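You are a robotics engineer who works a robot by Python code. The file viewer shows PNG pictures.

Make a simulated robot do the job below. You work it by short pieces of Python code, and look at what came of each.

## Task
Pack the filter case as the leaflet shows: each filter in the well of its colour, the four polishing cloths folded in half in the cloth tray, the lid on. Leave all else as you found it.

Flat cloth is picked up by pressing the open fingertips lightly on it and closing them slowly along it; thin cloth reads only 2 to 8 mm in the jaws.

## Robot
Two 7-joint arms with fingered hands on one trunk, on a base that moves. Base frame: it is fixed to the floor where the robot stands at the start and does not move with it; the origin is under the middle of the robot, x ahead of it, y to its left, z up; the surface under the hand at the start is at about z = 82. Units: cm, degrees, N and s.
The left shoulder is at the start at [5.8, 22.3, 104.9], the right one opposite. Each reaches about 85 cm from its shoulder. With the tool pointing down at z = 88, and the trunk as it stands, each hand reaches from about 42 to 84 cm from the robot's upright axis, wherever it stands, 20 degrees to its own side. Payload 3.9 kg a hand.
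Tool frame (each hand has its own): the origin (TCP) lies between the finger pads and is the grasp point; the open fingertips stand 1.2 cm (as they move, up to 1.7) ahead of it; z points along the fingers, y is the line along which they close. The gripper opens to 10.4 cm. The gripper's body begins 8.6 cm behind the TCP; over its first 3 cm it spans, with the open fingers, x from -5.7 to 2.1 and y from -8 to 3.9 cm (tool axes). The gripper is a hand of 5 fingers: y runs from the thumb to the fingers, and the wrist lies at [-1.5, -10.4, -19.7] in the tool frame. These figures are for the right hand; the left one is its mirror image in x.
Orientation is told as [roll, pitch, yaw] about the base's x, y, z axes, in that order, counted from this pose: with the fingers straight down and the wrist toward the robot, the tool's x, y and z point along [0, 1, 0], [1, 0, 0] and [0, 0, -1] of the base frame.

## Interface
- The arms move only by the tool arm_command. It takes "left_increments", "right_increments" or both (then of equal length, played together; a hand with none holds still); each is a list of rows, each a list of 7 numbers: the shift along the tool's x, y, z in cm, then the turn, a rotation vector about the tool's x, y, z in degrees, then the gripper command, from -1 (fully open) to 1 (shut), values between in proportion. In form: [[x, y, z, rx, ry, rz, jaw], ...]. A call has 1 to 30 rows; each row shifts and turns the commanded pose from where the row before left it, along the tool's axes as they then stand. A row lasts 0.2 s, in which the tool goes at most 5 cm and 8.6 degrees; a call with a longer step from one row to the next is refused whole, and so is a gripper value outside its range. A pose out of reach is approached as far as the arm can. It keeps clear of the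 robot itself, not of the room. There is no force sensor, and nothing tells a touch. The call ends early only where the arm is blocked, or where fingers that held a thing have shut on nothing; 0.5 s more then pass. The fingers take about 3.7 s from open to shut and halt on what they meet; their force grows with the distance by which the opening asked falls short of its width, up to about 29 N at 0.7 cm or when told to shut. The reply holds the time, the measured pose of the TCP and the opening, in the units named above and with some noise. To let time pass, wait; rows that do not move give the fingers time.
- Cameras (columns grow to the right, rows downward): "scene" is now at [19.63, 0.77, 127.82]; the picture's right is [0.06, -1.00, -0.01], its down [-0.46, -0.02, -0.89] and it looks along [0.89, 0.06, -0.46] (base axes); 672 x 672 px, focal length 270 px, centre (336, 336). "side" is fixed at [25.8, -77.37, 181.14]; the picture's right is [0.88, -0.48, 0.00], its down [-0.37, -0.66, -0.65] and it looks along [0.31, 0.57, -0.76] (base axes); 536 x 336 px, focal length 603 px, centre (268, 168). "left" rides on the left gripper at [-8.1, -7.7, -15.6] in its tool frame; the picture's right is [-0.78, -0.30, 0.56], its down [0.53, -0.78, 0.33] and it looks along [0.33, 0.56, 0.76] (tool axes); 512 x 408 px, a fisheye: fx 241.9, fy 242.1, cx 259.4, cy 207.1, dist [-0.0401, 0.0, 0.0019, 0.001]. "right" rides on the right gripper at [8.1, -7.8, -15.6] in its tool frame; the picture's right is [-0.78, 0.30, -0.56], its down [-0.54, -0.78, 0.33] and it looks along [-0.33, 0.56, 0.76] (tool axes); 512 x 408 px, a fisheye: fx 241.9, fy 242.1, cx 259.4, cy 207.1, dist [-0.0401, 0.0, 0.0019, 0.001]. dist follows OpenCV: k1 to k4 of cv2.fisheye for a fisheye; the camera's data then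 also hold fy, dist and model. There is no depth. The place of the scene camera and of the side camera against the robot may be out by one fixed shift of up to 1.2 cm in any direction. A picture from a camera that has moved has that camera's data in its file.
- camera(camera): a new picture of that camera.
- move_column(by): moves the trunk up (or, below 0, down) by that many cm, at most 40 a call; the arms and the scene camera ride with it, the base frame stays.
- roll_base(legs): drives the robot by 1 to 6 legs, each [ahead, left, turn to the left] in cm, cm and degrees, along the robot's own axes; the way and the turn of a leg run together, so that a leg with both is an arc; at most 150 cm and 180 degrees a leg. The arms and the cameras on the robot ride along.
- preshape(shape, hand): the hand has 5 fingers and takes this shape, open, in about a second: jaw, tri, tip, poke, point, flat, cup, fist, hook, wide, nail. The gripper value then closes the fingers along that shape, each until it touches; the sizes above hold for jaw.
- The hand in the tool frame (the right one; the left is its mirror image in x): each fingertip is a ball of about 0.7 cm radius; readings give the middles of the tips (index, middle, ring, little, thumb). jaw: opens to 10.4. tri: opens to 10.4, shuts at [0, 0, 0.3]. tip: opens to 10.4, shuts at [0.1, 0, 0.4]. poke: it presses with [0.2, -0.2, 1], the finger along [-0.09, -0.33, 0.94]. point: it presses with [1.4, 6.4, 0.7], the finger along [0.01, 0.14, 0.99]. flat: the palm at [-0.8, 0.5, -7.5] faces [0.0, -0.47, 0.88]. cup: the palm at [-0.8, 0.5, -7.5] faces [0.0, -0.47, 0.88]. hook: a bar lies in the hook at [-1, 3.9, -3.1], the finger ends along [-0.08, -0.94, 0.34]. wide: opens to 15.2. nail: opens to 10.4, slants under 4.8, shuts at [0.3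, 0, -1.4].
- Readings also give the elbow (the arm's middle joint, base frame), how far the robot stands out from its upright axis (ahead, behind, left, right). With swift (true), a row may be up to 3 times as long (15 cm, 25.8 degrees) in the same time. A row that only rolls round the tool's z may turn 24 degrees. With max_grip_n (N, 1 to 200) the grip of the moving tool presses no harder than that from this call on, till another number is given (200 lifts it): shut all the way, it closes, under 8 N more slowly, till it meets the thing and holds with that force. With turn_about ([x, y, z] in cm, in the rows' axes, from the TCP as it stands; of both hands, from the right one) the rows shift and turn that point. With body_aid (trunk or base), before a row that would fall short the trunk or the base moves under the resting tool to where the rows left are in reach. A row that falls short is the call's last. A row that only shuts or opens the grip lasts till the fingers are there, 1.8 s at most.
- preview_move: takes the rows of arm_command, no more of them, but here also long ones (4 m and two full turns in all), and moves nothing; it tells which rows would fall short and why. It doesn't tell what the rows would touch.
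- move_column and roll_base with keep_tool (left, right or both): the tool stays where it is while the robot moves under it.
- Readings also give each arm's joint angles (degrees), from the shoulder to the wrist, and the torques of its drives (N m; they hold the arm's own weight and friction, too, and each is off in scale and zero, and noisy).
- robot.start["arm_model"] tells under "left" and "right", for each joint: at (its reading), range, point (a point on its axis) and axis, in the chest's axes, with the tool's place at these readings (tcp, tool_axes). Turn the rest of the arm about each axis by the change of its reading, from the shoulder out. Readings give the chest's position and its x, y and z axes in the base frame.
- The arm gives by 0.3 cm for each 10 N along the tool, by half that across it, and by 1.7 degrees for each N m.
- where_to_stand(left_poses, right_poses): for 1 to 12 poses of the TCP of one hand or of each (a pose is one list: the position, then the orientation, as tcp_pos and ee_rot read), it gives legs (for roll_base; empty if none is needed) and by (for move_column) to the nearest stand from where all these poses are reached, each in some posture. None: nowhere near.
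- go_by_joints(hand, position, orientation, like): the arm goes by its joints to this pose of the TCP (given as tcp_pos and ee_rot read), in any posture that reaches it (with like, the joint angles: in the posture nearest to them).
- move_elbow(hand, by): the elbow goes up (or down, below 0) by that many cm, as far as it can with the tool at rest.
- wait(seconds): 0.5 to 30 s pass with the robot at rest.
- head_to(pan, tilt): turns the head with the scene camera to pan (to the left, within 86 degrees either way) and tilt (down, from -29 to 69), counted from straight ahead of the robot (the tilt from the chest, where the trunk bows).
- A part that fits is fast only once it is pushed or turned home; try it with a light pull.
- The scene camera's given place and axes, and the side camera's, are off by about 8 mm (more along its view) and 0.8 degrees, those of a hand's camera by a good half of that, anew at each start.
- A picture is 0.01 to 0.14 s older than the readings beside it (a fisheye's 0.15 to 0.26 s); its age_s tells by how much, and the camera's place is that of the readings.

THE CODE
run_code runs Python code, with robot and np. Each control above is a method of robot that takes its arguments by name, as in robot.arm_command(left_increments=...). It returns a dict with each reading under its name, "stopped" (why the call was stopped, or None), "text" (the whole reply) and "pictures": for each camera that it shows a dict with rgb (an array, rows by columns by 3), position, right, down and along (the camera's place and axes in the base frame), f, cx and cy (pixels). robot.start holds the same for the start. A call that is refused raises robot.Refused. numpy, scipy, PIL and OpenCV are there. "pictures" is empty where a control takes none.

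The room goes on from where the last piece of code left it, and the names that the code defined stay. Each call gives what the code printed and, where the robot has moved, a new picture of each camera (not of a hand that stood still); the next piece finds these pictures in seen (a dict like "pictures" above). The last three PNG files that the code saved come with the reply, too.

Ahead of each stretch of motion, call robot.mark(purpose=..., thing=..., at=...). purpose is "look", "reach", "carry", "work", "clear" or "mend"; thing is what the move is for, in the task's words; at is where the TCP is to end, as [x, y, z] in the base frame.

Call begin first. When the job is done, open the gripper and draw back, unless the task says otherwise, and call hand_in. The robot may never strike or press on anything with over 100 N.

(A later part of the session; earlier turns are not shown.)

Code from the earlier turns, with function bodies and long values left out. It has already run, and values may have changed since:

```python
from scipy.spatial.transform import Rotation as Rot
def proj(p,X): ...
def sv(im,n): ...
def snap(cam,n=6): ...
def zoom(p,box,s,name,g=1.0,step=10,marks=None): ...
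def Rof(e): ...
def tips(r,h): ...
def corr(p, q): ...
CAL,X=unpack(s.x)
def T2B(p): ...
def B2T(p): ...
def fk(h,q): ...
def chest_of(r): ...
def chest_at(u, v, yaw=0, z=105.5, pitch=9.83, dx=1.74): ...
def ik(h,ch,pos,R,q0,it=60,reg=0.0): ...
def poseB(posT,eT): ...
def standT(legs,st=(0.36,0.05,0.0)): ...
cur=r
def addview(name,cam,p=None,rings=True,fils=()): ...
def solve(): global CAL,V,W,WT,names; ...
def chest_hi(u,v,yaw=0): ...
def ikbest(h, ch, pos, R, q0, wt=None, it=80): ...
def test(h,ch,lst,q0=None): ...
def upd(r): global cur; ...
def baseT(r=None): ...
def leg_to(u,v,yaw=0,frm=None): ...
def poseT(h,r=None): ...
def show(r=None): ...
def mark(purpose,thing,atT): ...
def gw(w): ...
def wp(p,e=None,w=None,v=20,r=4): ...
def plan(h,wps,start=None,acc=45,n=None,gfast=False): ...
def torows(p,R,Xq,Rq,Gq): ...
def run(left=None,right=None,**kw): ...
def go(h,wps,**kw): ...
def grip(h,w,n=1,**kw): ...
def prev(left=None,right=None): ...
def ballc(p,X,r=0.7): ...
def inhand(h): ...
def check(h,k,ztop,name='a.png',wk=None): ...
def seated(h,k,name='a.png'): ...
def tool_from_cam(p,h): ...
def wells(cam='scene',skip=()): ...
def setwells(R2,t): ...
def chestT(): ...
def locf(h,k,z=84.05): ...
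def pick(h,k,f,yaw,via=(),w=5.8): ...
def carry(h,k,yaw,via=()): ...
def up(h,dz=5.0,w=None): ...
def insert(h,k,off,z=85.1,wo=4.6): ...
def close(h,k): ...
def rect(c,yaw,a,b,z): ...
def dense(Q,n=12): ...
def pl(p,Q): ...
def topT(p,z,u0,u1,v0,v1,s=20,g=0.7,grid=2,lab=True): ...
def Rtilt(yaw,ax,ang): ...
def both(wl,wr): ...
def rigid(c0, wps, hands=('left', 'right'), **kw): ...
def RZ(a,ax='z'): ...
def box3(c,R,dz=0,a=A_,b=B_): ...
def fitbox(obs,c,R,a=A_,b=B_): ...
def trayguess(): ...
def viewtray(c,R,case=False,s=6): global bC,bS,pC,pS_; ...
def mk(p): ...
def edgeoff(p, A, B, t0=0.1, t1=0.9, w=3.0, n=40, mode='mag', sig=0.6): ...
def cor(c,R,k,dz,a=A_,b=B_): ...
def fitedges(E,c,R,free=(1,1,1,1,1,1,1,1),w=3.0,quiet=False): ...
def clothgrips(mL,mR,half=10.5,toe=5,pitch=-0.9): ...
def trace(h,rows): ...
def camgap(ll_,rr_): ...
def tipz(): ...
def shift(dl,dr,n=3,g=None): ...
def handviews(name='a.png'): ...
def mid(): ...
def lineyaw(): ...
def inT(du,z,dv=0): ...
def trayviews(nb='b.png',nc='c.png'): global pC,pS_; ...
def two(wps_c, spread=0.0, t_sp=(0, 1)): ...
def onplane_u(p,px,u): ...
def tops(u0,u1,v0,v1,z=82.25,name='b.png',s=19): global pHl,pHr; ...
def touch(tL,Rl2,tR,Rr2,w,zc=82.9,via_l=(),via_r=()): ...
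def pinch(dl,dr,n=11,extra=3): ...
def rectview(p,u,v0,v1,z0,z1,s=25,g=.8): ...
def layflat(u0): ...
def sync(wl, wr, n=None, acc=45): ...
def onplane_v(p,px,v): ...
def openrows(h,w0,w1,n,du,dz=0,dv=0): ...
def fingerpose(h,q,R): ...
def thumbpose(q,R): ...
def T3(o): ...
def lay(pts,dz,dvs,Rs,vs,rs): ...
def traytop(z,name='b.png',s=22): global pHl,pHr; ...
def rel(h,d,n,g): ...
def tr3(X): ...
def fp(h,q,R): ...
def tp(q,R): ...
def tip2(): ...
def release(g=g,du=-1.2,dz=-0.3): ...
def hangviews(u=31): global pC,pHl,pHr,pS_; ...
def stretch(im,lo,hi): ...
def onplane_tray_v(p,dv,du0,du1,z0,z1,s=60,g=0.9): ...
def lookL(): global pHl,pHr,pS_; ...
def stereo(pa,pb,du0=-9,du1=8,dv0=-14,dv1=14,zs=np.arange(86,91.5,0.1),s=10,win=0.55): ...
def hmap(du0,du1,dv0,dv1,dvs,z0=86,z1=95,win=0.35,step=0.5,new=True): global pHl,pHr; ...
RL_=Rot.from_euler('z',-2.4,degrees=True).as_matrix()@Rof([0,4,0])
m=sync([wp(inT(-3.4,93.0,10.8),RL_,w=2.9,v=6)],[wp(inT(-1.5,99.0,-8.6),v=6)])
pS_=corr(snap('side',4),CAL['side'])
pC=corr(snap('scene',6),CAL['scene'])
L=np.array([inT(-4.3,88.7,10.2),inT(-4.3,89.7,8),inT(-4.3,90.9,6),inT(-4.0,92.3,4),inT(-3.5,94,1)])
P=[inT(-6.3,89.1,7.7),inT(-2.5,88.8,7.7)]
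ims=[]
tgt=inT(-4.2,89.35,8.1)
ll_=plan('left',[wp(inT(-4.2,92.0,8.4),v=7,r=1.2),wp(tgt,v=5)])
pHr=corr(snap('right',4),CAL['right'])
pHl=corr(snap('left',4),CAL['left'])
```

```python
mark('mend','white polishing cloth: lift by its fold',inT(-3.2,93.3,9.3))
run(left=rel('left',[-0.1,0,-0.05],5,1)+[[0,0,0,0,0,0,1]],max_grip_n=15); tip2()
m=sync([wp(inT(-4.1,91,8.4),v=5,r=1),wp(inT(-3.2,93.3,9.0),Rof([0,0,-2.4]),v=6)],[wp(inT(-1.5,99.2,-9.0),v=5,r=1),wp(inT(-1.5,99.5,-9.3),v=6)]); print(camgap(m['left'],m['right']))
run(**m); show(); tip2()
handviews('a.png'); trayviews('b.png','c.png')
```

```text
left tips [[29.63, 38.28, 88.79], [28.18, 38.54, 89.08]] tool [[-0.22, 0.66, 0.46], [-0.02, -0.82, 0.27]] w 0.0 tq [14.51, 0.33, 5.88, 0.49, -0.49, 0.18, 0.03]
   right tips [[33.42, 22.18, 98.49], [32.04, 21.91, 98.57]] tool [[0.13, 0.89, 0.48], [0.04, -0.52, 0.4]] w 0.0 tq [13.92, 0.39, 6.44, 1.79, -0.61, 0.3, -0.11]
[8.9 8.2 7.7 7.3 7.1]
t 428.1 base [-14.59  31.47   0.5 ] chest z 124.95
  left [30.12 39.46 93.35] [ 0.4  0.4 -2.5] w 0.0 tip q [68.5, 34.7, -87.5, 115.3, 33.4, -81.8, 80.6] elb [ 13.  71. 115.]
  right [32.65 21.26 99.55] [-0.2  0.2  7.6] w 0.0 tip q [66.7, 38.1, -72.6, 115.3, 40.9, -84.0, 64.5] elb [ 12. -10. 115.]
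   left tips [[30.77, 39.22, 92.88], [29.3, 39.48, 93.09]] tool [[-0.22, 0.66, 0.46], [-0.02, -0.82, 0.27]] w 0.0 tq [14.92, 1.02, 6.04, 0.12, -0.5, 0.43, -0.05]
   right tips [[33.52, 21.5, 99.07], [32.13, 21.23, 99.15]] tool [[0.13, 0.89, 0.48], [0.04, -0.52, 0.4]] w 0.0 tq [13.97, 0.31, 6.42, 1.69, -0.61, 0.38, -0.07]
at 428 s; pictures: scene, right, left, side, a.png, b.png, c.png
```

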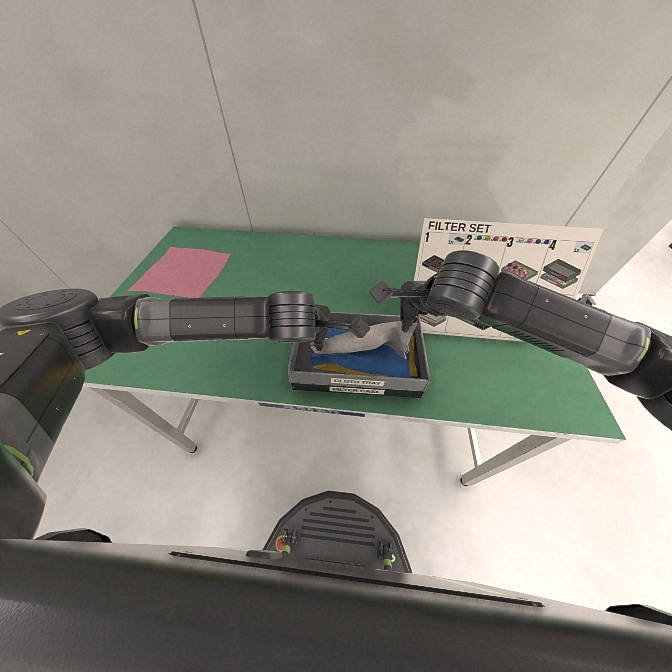

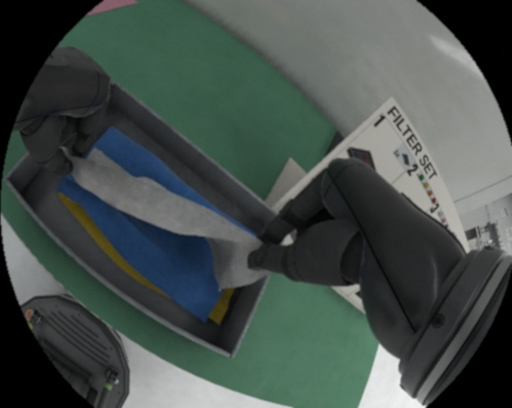

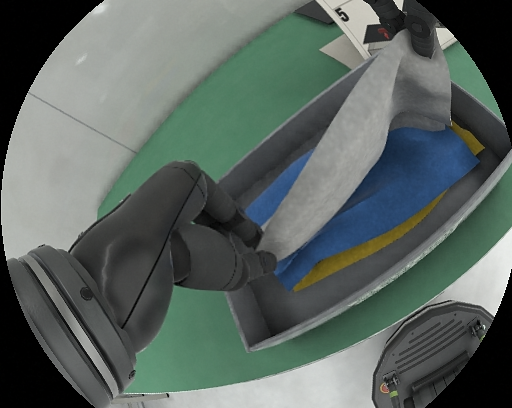

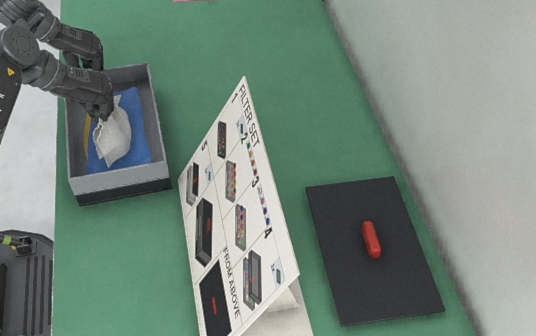

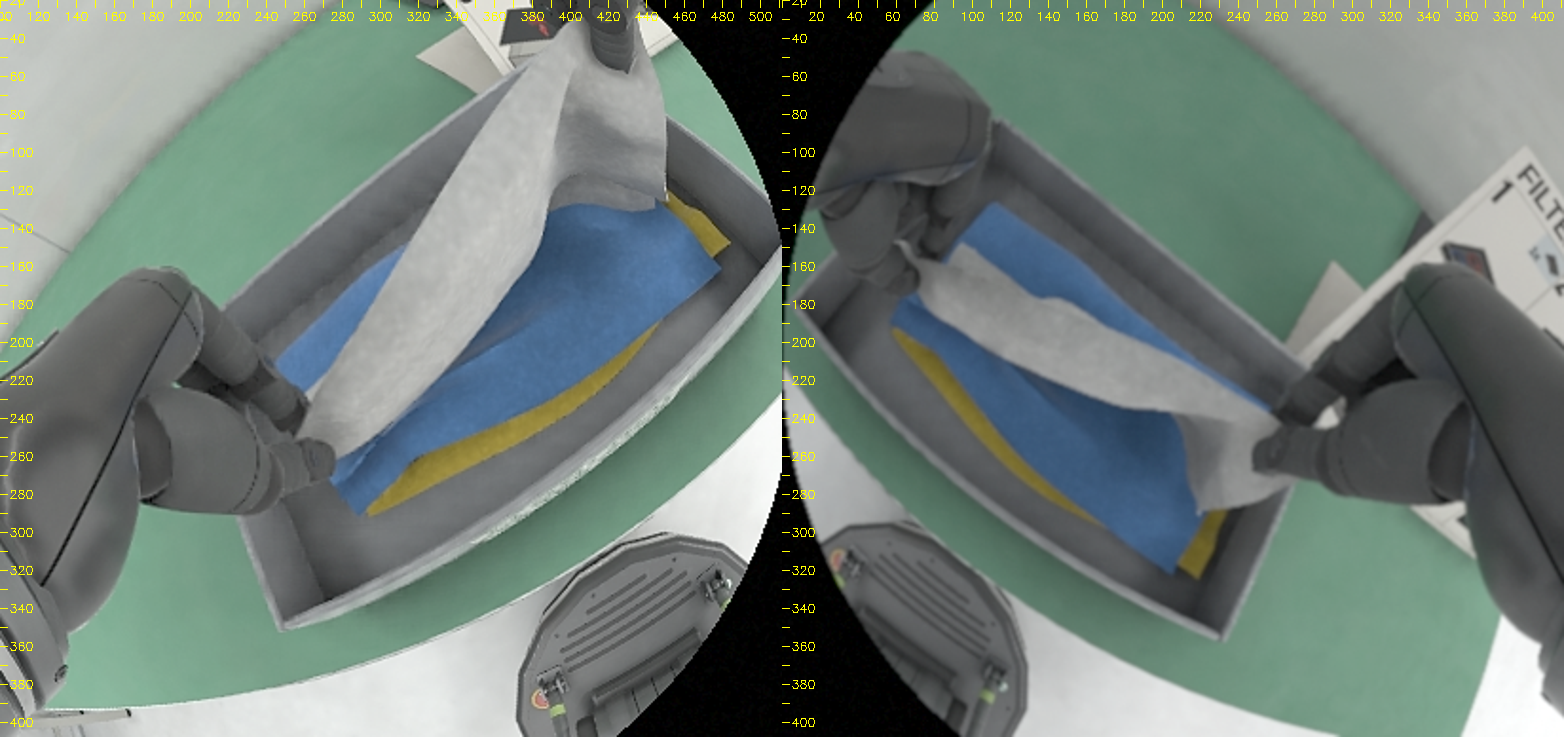

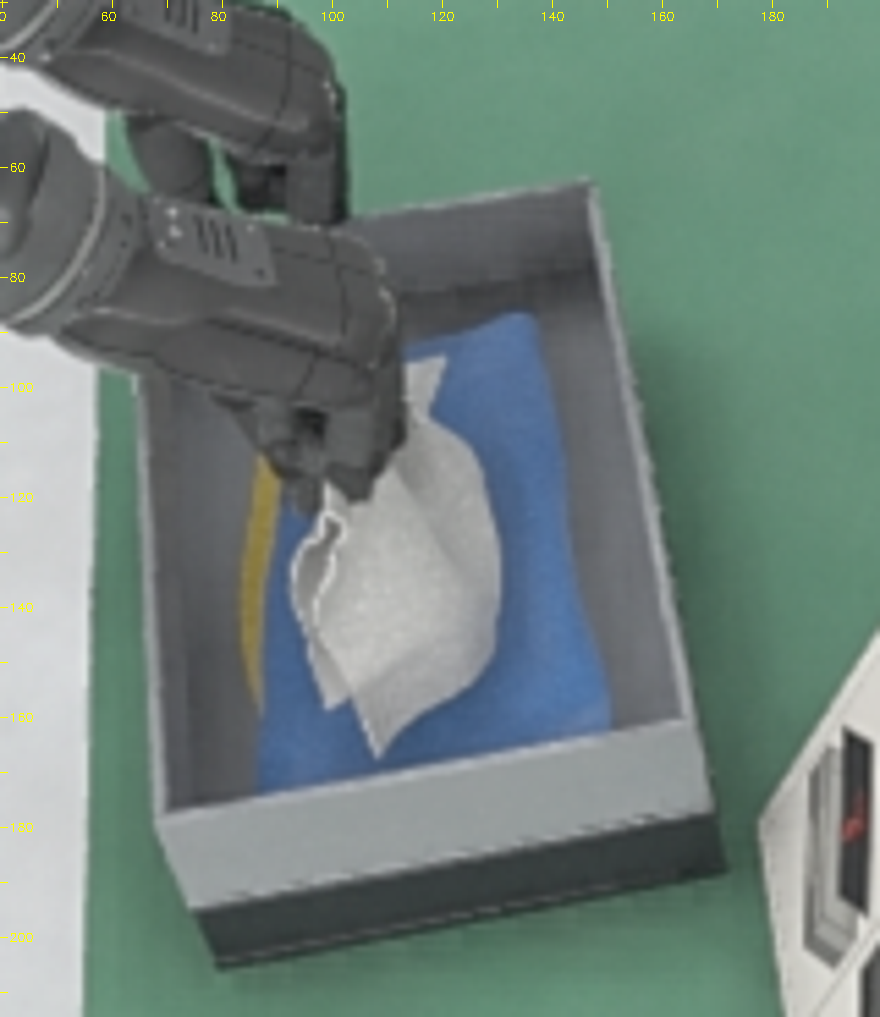

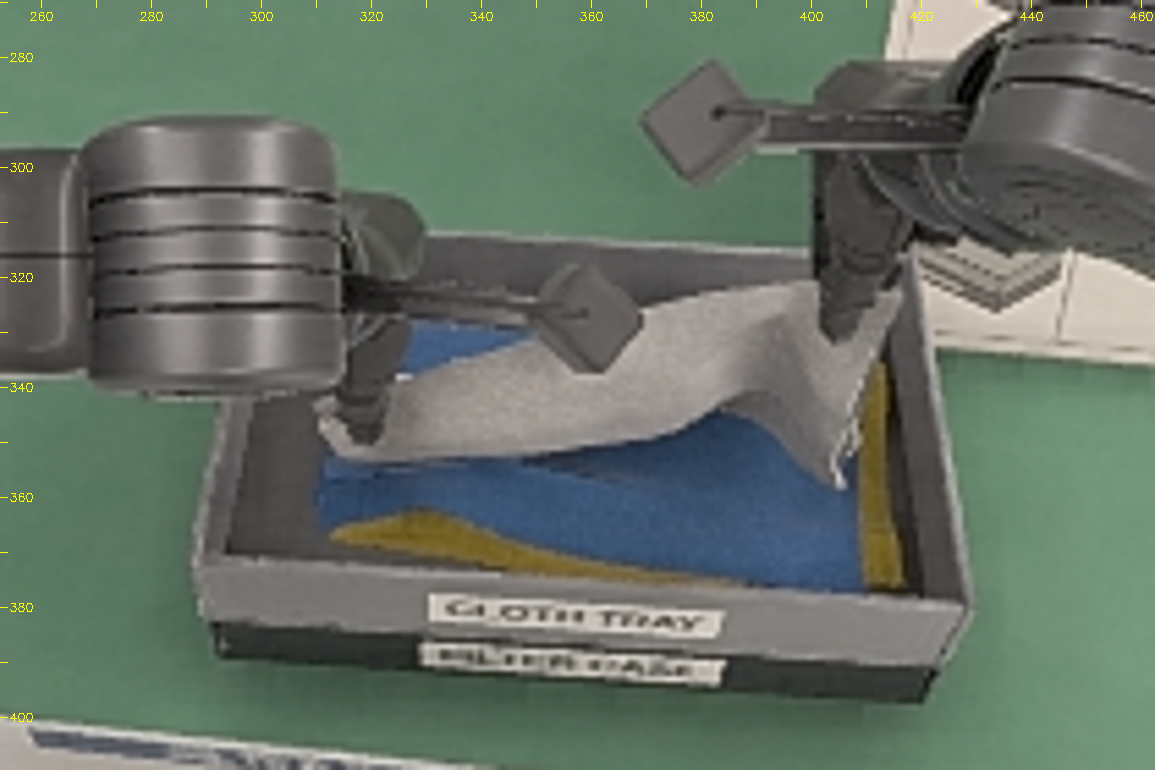

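```python
RS={'left':Rof([0,0,2.6-6.5]),'right':Rof([0,0,2.6+6.5])}
m=sync([wp(inT(-2.8,98,9.5),v=9,r=2),wp(inT(-3.3,103.5,9.8),RS['left'],v=9)],[wp(inT(-2.2,101.5,-9.8),v=9,r=2),wp(inT(-3.5,103.5,-10.0),RS['right'],v=9)]); print(camgap(m['left'],m['right']))
mark('mend','white polishing cloth: lift by its fold',inT(-3.3,103.5,9.8))
run(**m); show()
handviews('a.png'); pS_=corr(snap('side',4),CAL['side']); pC=corr(snap('scene',4),CAL['scene'])
zoom(pS_,(40,20,190,200),5.5,'b.png',0.8); zoom(pC,(280,270,440,400),7,'c.png',0.8)
```

```text
[6.6 5.9 5.3 4.9 4.7 4.8 5. ]
t 430.2 base [-14.59  31.47   0.5 ] chest z 124.95
  left [ 29.97  40.32 103.47] [-0.1 -0.2 -4. ] w 0.0 tip q [78.1, 37.4, -79.7, 121.0, 46.9, -88.6, 76.1] elb [ 13.  72. 120.]
  right [ 30.69  20.52 103.5 ] [0.1 0.2 9. ] w 0.0 tip q [69.6, 40.6, -69.2, 120.8, 46.3, -88.1, 63.9] elb [ 12. -11. 116.]
at 431 s; pictures: scene, right, left, side, a.png, b.png, c.png
```

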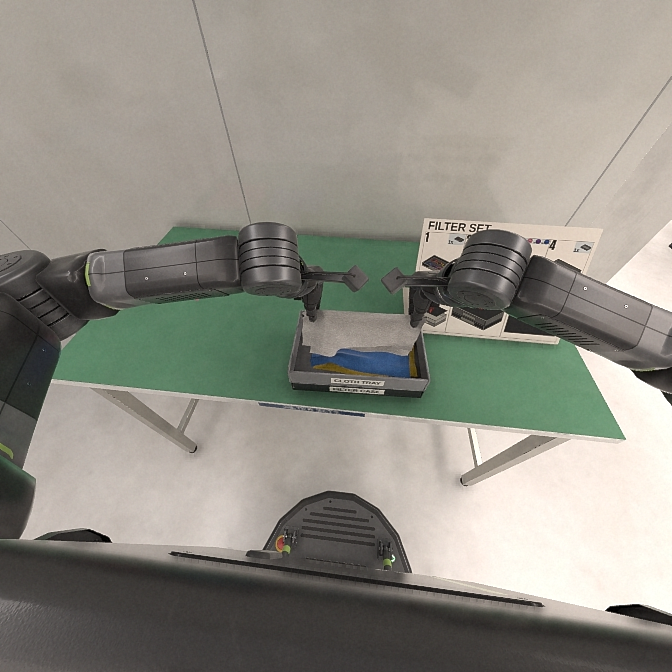

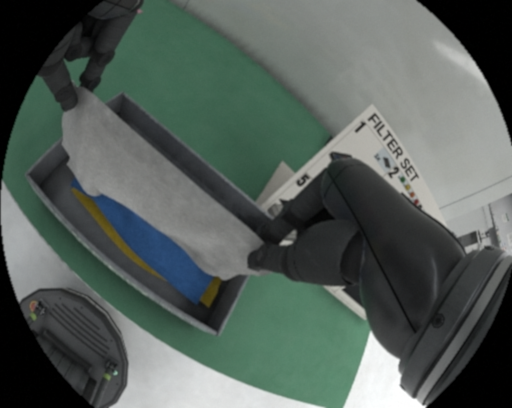

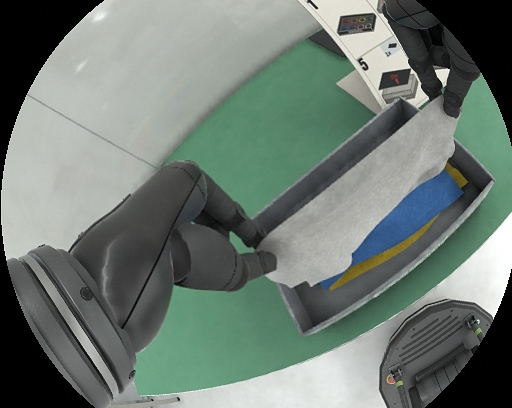

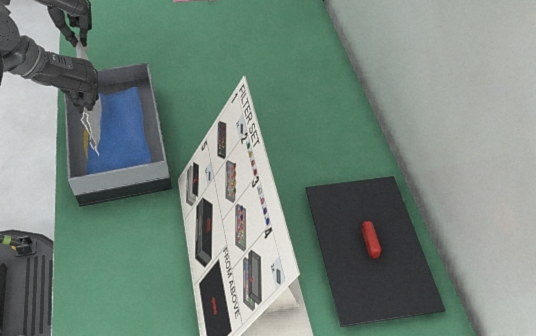

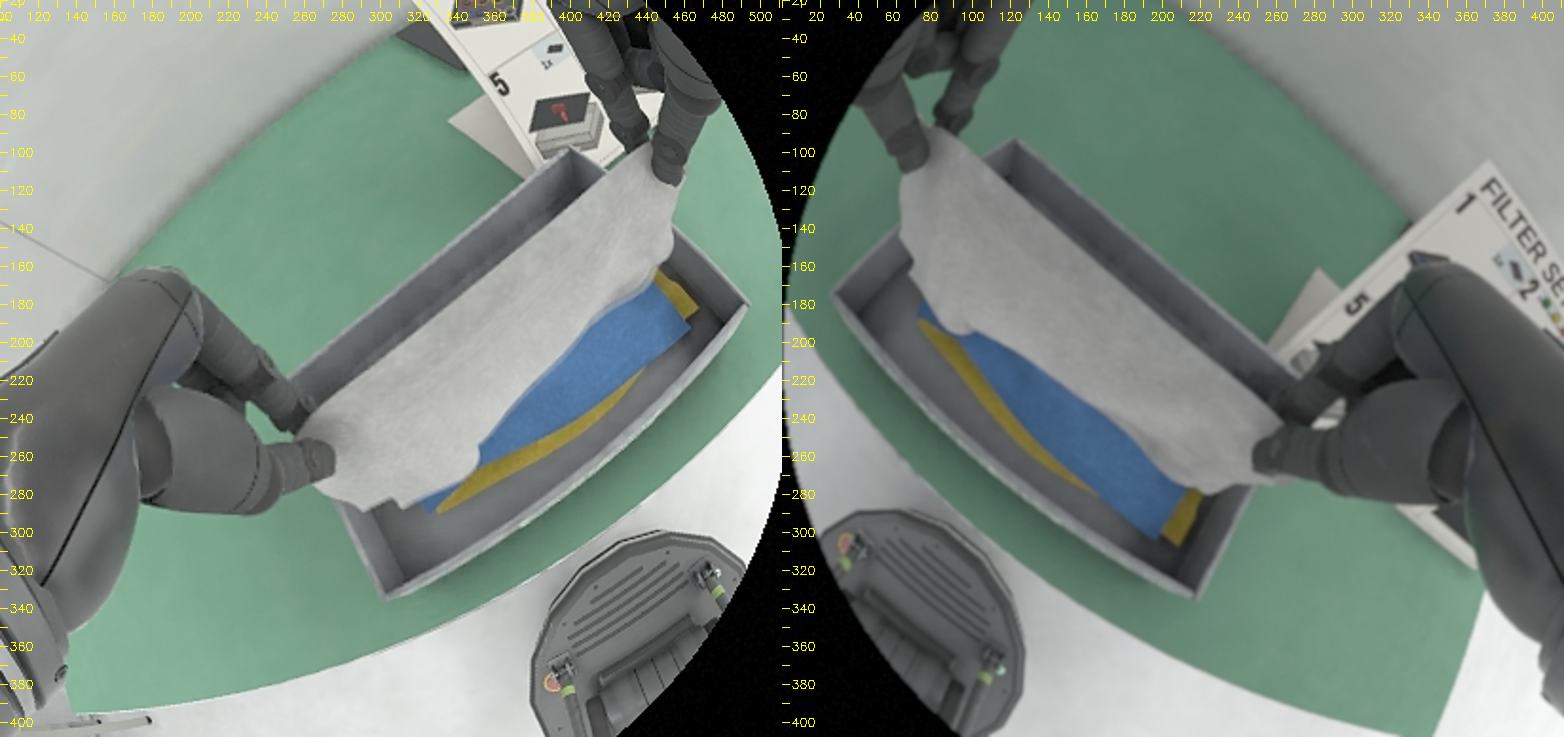

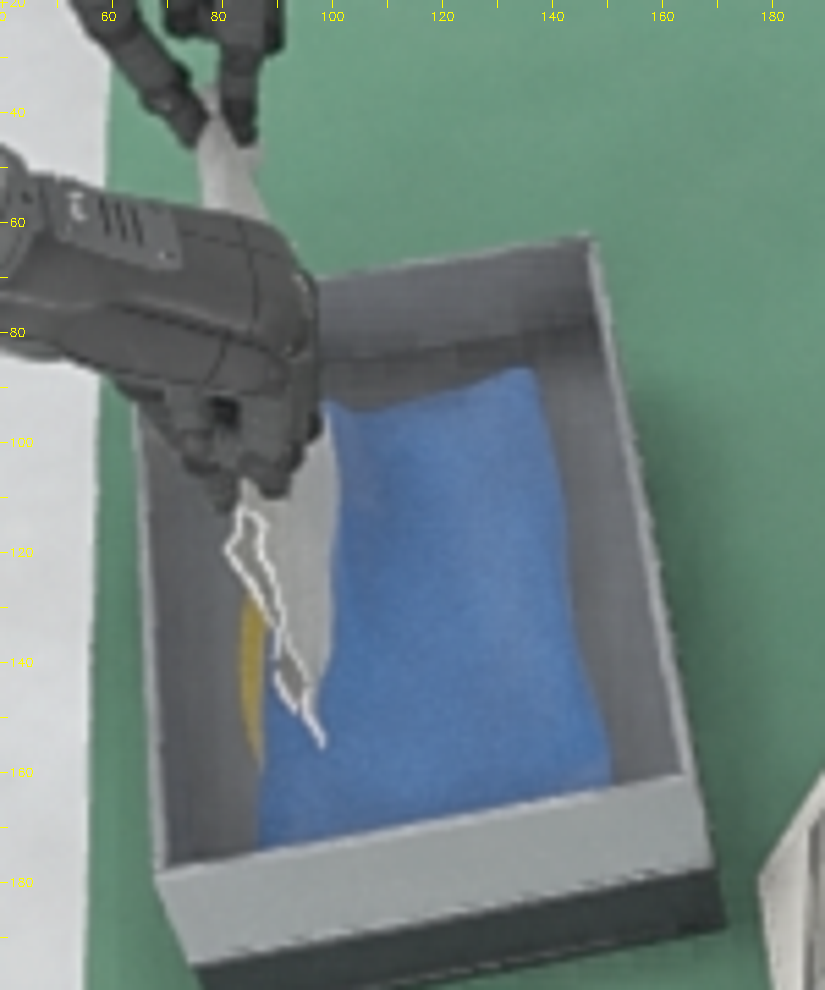

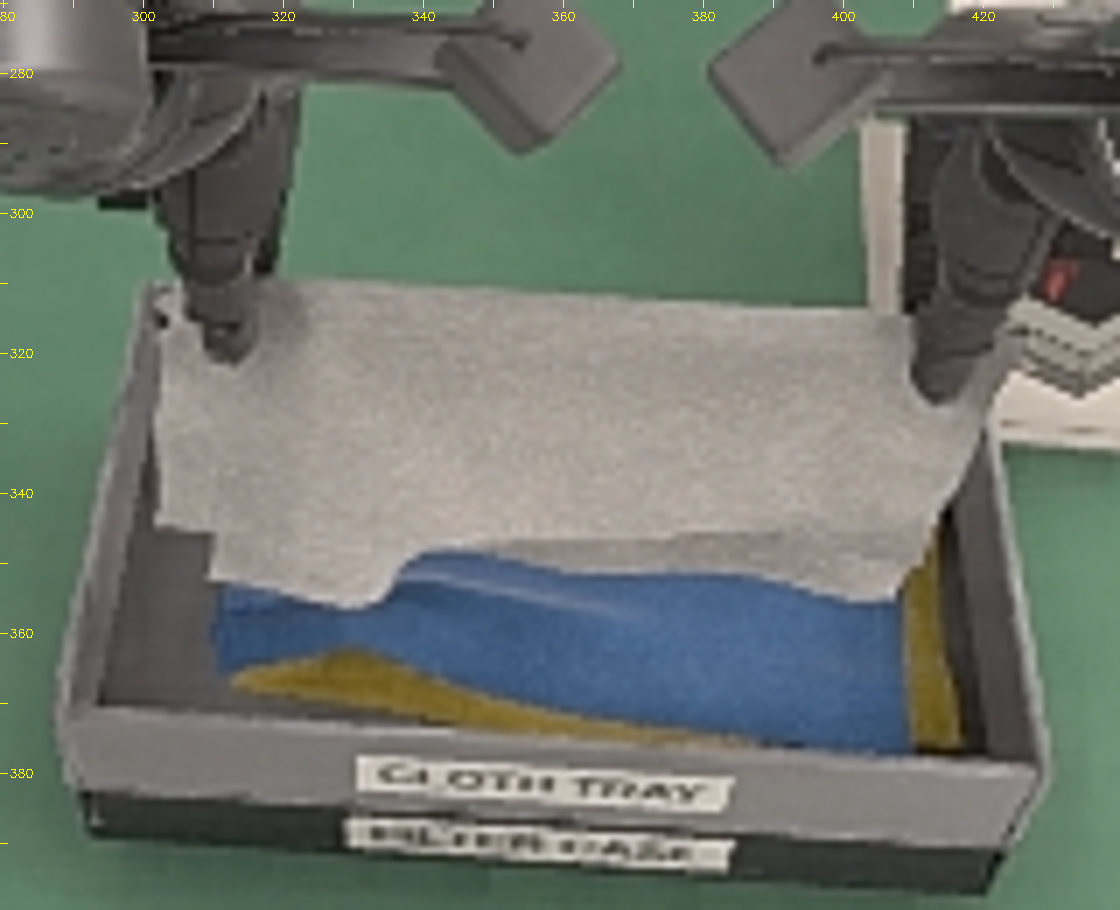

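```python
pHl=corr(snap('left',4),CAL['left']); pHr=corr(snap('right',4),CAL['right'])
T3([(pC,301.7,344.5),(pHl,290.5,288.5),(pHr,62,146)])
T3([(pC,309.5,352),(pHl,311,287),(pHr,67.5,163)])
T3([(pS_,98,155),(pC,407,355)])
T3([(pS_,93.5,149),(pC,412,347)])
T3([(pC,331,356),(pHl,349,265),(pHr,92,195)])
tip2(); print(tr3(B2T(tips(cur,'left')))[[0,4]],tr3(B2T(tips(cur,'right')))[[0,4]])
sv(np.hstack([zoom(pHl,(360,100,480,220),6.5,None,0.9),zoom(pHr,(160,200,280,320),6.5,None,0.9)]),'a.png')
```

```text
[29.25 43.5  93.25] tray [-3.86 13.07 93.25] [[0.3, 0.6], [0.2, -0.8], [-0.5, -1.2]]
[28.61 41.76 91.69] tray [-4.58 11.36 91.69] [[0.0, 0.0], [-0.7, -1.1], [-0.8, 0.9]]
[30.7  19.36 91.16] tray [ -3.5  -11.11  91.16] [[-0.1, 0.2], [-0.1, -0.2]]
[30.64 18.7  94.04] tray [ -3.6  -11.77  94.04] [[0.9, -1.1], [0.6, 1.1]]
[28.53 36.68 90.9 ] tray [-4.89  6.29 90.9 ] [[0.4, 0.3], [-0.5, -0.4], [-0.6, -0.4]]
   left tips [[30.61, 40.06, 103.01], [29.15, 40.36, 103.2]] tool [[-0.22, 0.66, 0.46], [-0.02, -0.82, 0.27]] w 0.0 tq [15.15, 1.98, 6.35, -0.05, -0.57, 0.13, 0.09]
   right tips [[31.55, 20.79, 103.02], [30.17, 20.48, 103.1]] tool [[0.13, 0.89, 0.48], [0.04, -0.52, 0.4]] w 0.0 tq [13.5, 1.37, 6.26, 1.12, -0.52, 0.2, -0.15]
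[[ -2.66   9.57 103.01]
 [ -4.11   9.94 103.2 ]] [[ -2.59  -9.72 103.02]
 [ -3.98  -9.97 103.1 ]]
at 431 s; pictures: a.png
```

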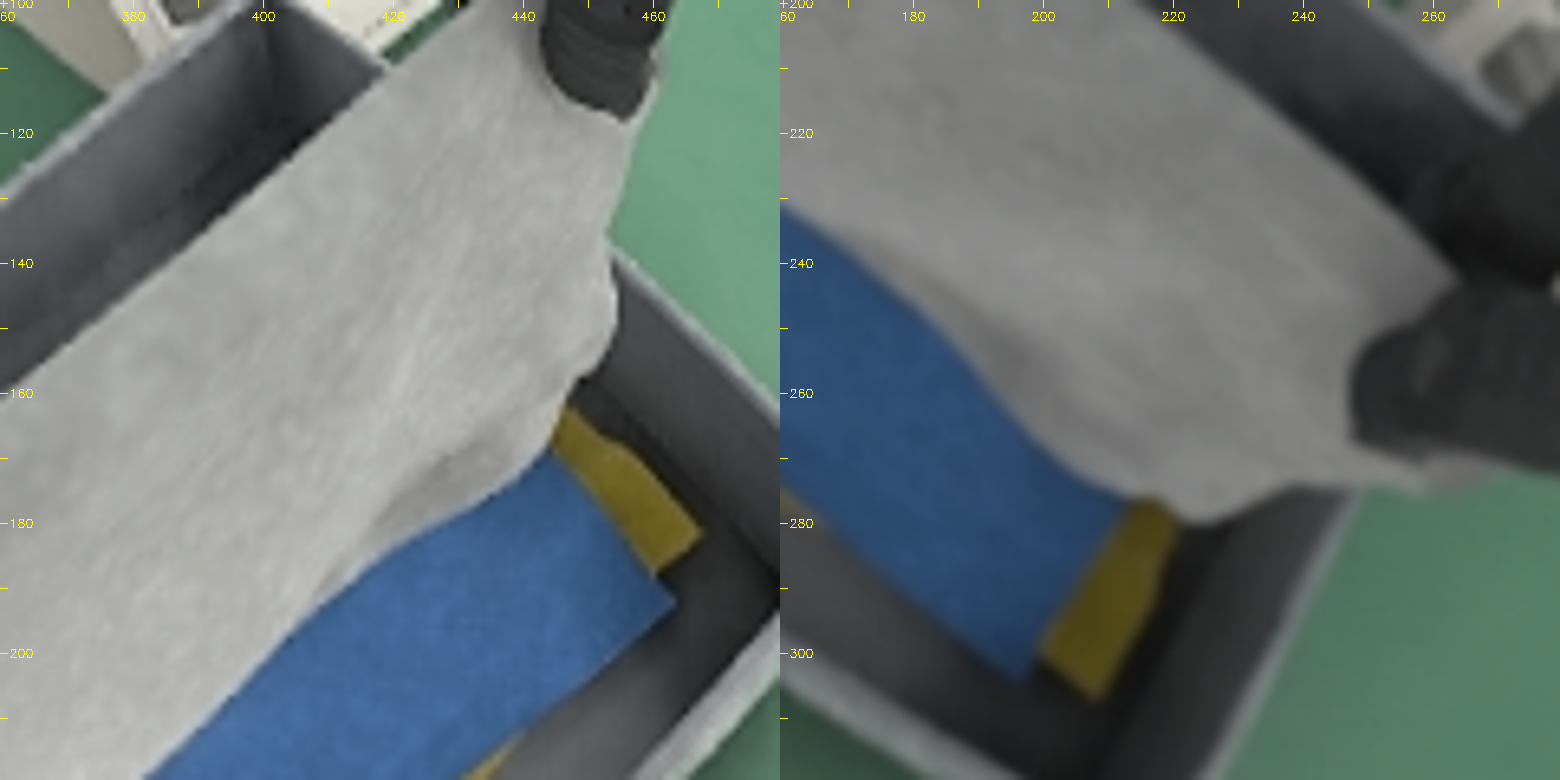

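```python
OFFP={'left':np.array([0.,0.]),'right':np.array([0.,0.])}; DV={'left':9.5,'right':-10.3}; DZ={'left':0.5,'right':0}
pts=[(-5.3,101.0),(-5.3,99.0),(-4.1,97.7),(-3.9,96.3),(-1.5,94.0),(2.0,90.8),(3.4,89.4)]
m=lay(pts,DZ,DV,RS,[7,5,4,4,6,7,5],[1,.5,.5,.6,1.5,1,0]); print(len(m['left']),camgap(m['left'],m['right']).min())
mark('carry','white polishing cloth, folded, into the cloth tray',inT(3.4,89.9,9.5))
run(**m); show()
traytop(87.6,'b.png'); trayviews('a.png','c.png')
```

```text
17 5.0
t 435.1 base [-14.59  31.47   0.5 ] chest z 124.95
  left [36.61 40.19 89.85] [-0.1 -0.1 -4. ] w 0.0 tip q [67.7, 32.4, -88.4, 99.8, 33.8, -68.9, 73.1] elb [ 13.  70. 114.]
  right [37.54 20.46 89.39] [ 0.  -0.1  9.1] w 0.0 tip q [59.5, 35.4, -77.3, 98.8, 33.3, -66.5, 59.5] elb [ 11.  -8. 111.]
at 435 s; pictures: scene, right, left, side, b.png, a.png, c.png
```

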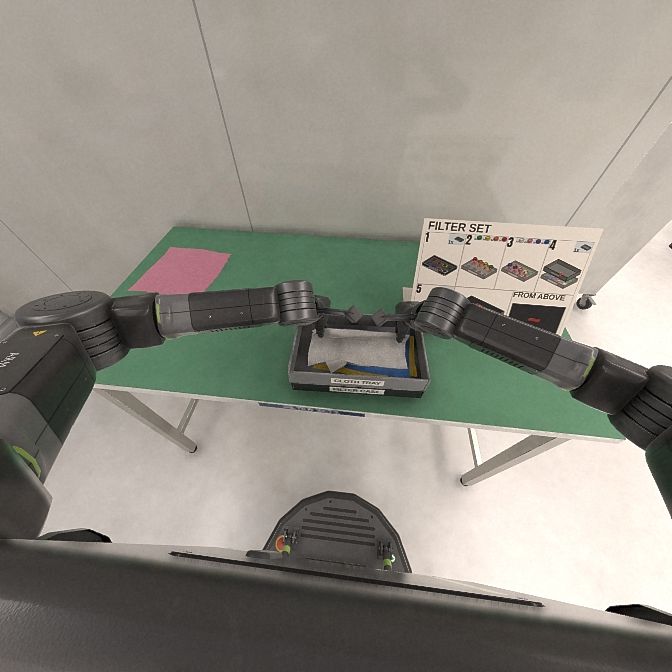

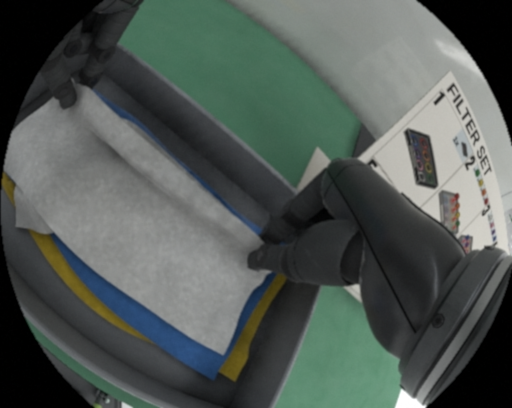

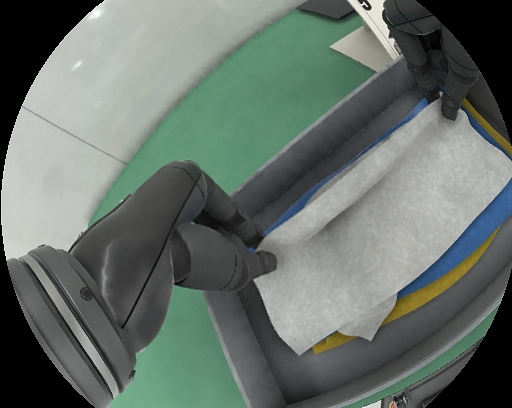

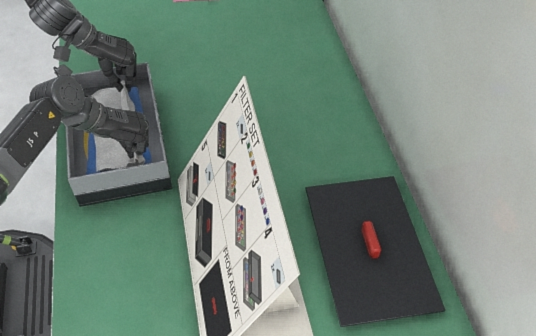

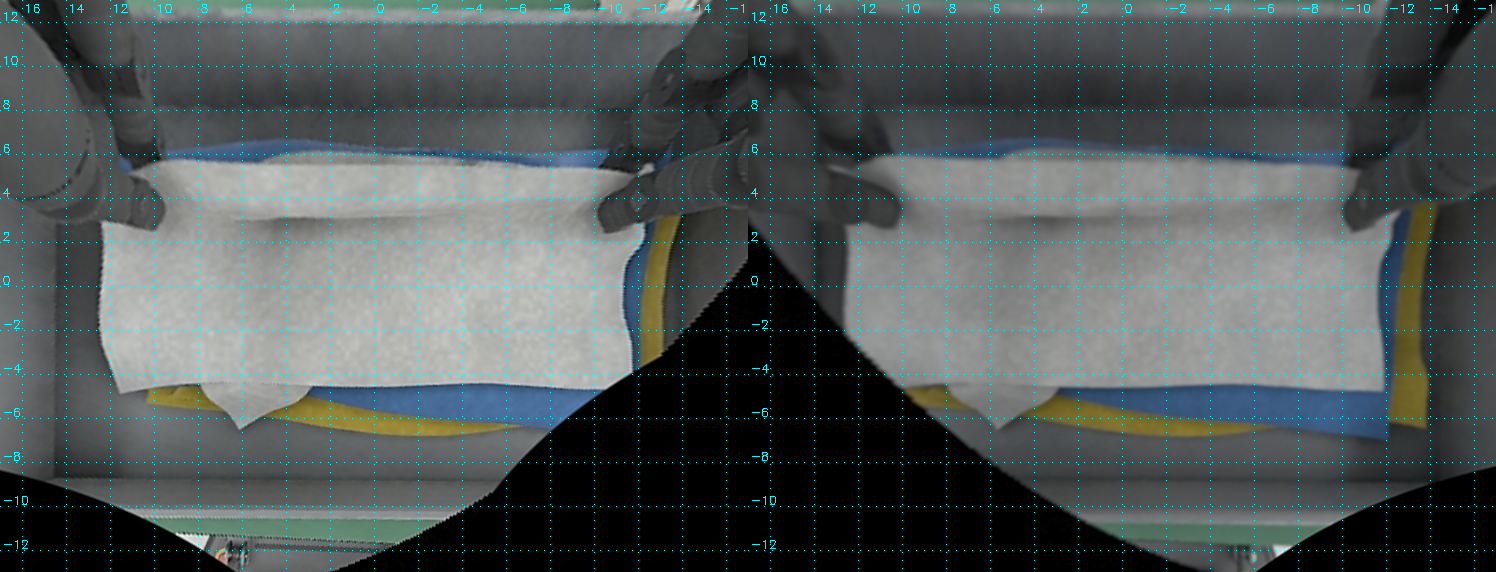

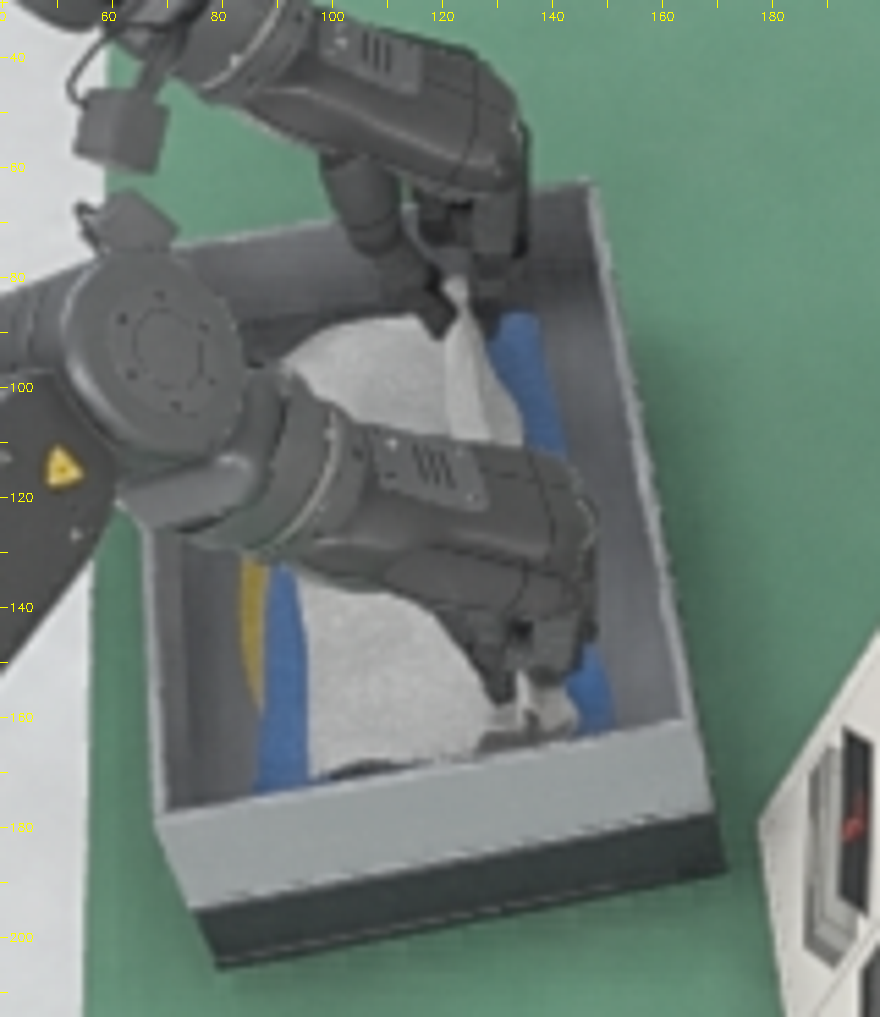

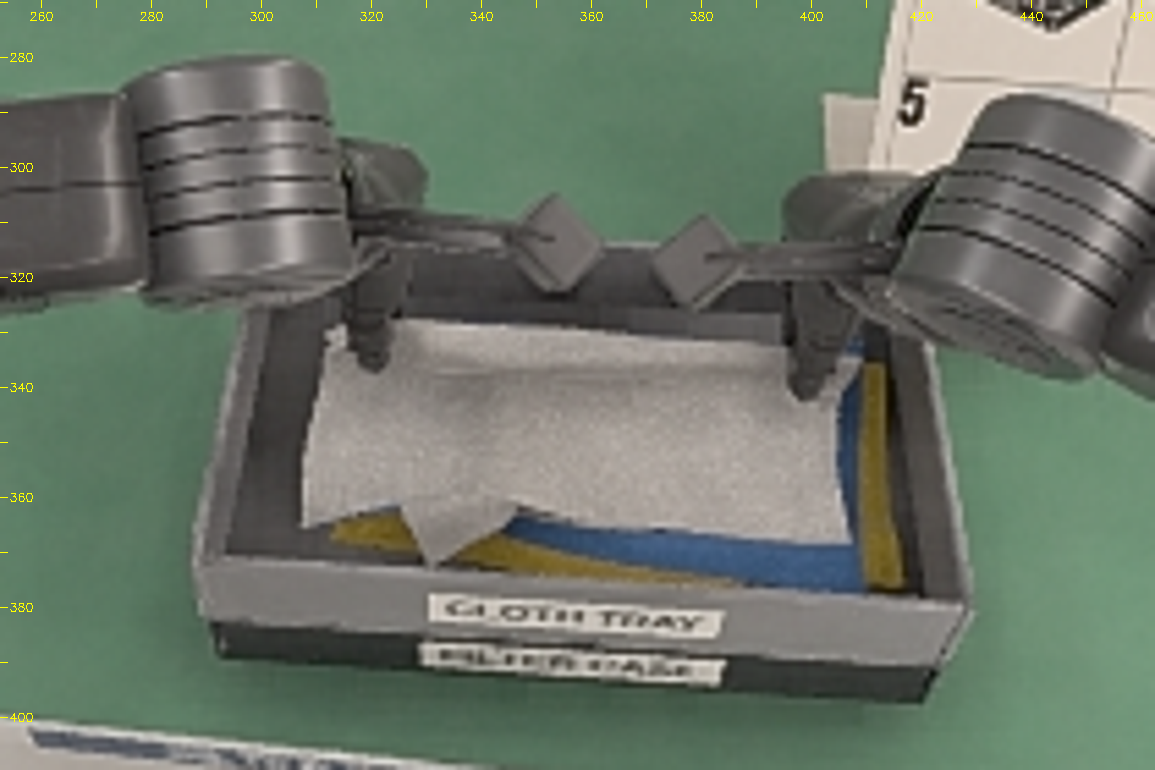

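```python
pS_=corr(snap('side',16),CAL['side']); pC=corr(snap('scene',16),CAL['scene'])
sv(np.vstack([zoom(pS_,(82,145,157,182),16,None,0.9),zoom(pC,(300,345,420,385),10,None,0.8)]),'a.png')
sv(hmap(-8,6,-13,14,(12,11,10,9,8,7,6,5,4,2,0,-2,-4,-6,-8,-10,-11),z1=91,z0=85.8),'c.png')
sv(np.hstack([zoom(pHl,(260,250,430,370),4.5,None,0.8),zoom(pHr,(110,270,280,390),4.5,None,0.8)]),'b.png')
```

```text
12.0   11.0   10.0    9.0    8.0    7.0    6.0    5.0    4.0    2.0    0.0   -2.0   -4.0   -6.0   -8.0  -10.0  -11.0 
  5.5  90.5     .    87.4   87.5   87.5   87.4   87.4   89.3   89.7   89.6   89.3   87.9   87.5   87.4   87.0   86.9     .  
  5.0  90.6     .      .    88.1   88.2   87.9   87.8   89.5   89.9   90.2   90.1   88.4   91.0   88.1     .    87.0     .  
  4.5    .      .    90.1   91.0   88.8   88.9   88.8   89.8   90.0   90.8   91.0   89.1   89.8   88.8   88.6   89.8     .  
  4.0    .      .      .    90.9   90.0   89.5   89.6   90.1   86.9   90.9   91.0   89.8   89.8   89.3   89.2   87.9     .  
  3.5  87.0     .      .    90.8   90.7   90.4   90.3   90.5   90.4   90.6   90.5   90.3   89.8   89.8   89.9   87.9     .  
  3.0  87.1   87.7     .    88.9     .    90.9   91.0   90.7   88.3   90.7   91.0   87.5   89.8   90.2   90.2   87.9   87.5 
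  2.5  88.0   87.9   88.6   88.9     .    87.9   91.0   88.1   88.8   90.6   87.8   87.5   90.0   90.4   87.0   87.8   87.9 
  2.0  88.1   87.9   88.6   89.0     .    87.8   91.0   88.3   89.9   90.6   91.0   87.4   87.0   87.0   86.8   87.9   87.8 
  1.5  88.0   87.9   89.0     .    88.0   87.9   91.0   88.3   90.5   91.0   91.0   87.4   86.9   86.9   86.6   86.4   87.2 
  1.0  88.0   88.0   88.0   89.9   88.1   88.0   88.1   88.4   91.0   88.6   88.0   87.3   86.9   86.8   86.4   86.4   91.0 
  0.5  88.0   88.0   88.0   88.1   88.2   88.0   88.2   88.4     .    88.7   88.0   87.3   86.8   86.7   86.3   86.4   86.4 
  0.0  88.0   88.1   88.1   88.2   88.3   88.2   88.3   88.5     .    88.8   88.1   87.3   86.7   86.5   86.3   86.4   86.4 
 -0.5  88.0   88.2   88.2   88.4     .    88.4     .    88.7   89.0   88.9   88.0   87.3   86.7   86.5   86.3   86.3   86.4 
 -1.0  88.0   88.2   88.4     .      .      .      .    88.8   89.0   88.9   88.0   87.2     .    86.4   86.3   86.4   86.9 
 -1.5  88.0   88.1   88.4   88.5     .    88.8     .    89.0   89.2   88.9   87.9   87.2   86.7   86.4   86.3   86.5   87.0 
 -2.0  88.1   87.9   88.3   88.4   88.7   88.8   89.0   89.1   89.3   88.8   87.8   87.2   86.8   86.4   86.4   86.6   86.7 
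 -2.5  87.0     .      .    88.3   88.6   88.8   89.0   89.1   89.4   88.6   87.8   87.3   86.8   86.5   86.5   86.6   87.3 
 -3.0    .      .      .    88.2   88.5   88.7   89.0   89.1   89.3   88.6   87.8   87.3   86.8   86.7   86.6   86.7   86.8 
 -3.5    .      .      .    88.1   88.4   88.6   88.9   89.1   89.3   88.5   87.8   87.3   86.8   86.7   86.7   86.8   86.5 
 -4.0    .      .    85.8   87.1   87.9   88.4   88.8   89.0   89.2   88.5   87.8   87.4   86.8   87.0   86.8   86.6   86.3 
 -4.5    .      .    85.8   87.0   87.8   88.0   88.8     .    87.5   88.2   87.9   85.8   90.9   89.1   87.8   85.8     .  
 -5.0    .      .      .      .    87.7   87.5     .    87.0   87.3   88.2   86.5   86.3   86.4   89.1   87.4     .      .  
 -5.5    .      .      .      .      .    86.9   86.6   86.8   87.2   86.2   86.3   86.4     .      .    86.2     .      .  
 -6.0    .      .      .      .    86.6   86.8   86.4   86.6   86.9   86.2   86.3   86.4     .      .      .      .      .  
 -6.5    .      .      .      .    86.2   86.5   86.3   86.5   86.4   86.4   86.4   86.3   86.0     .      .      .      .  
 -7.0    .      .      .      .    86.0   86.8   86.2   86.3   87.0   86.2   86.5   88.4   85.8     .      .      .      .  
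 -7.5    .      .      .      .    86.1   87.2   86.0   86.6   86.9   86.8   85.9   89.1   88.2   85.8     .      .      .
at 435 s; pictures: a.png, c.png, b.png
```

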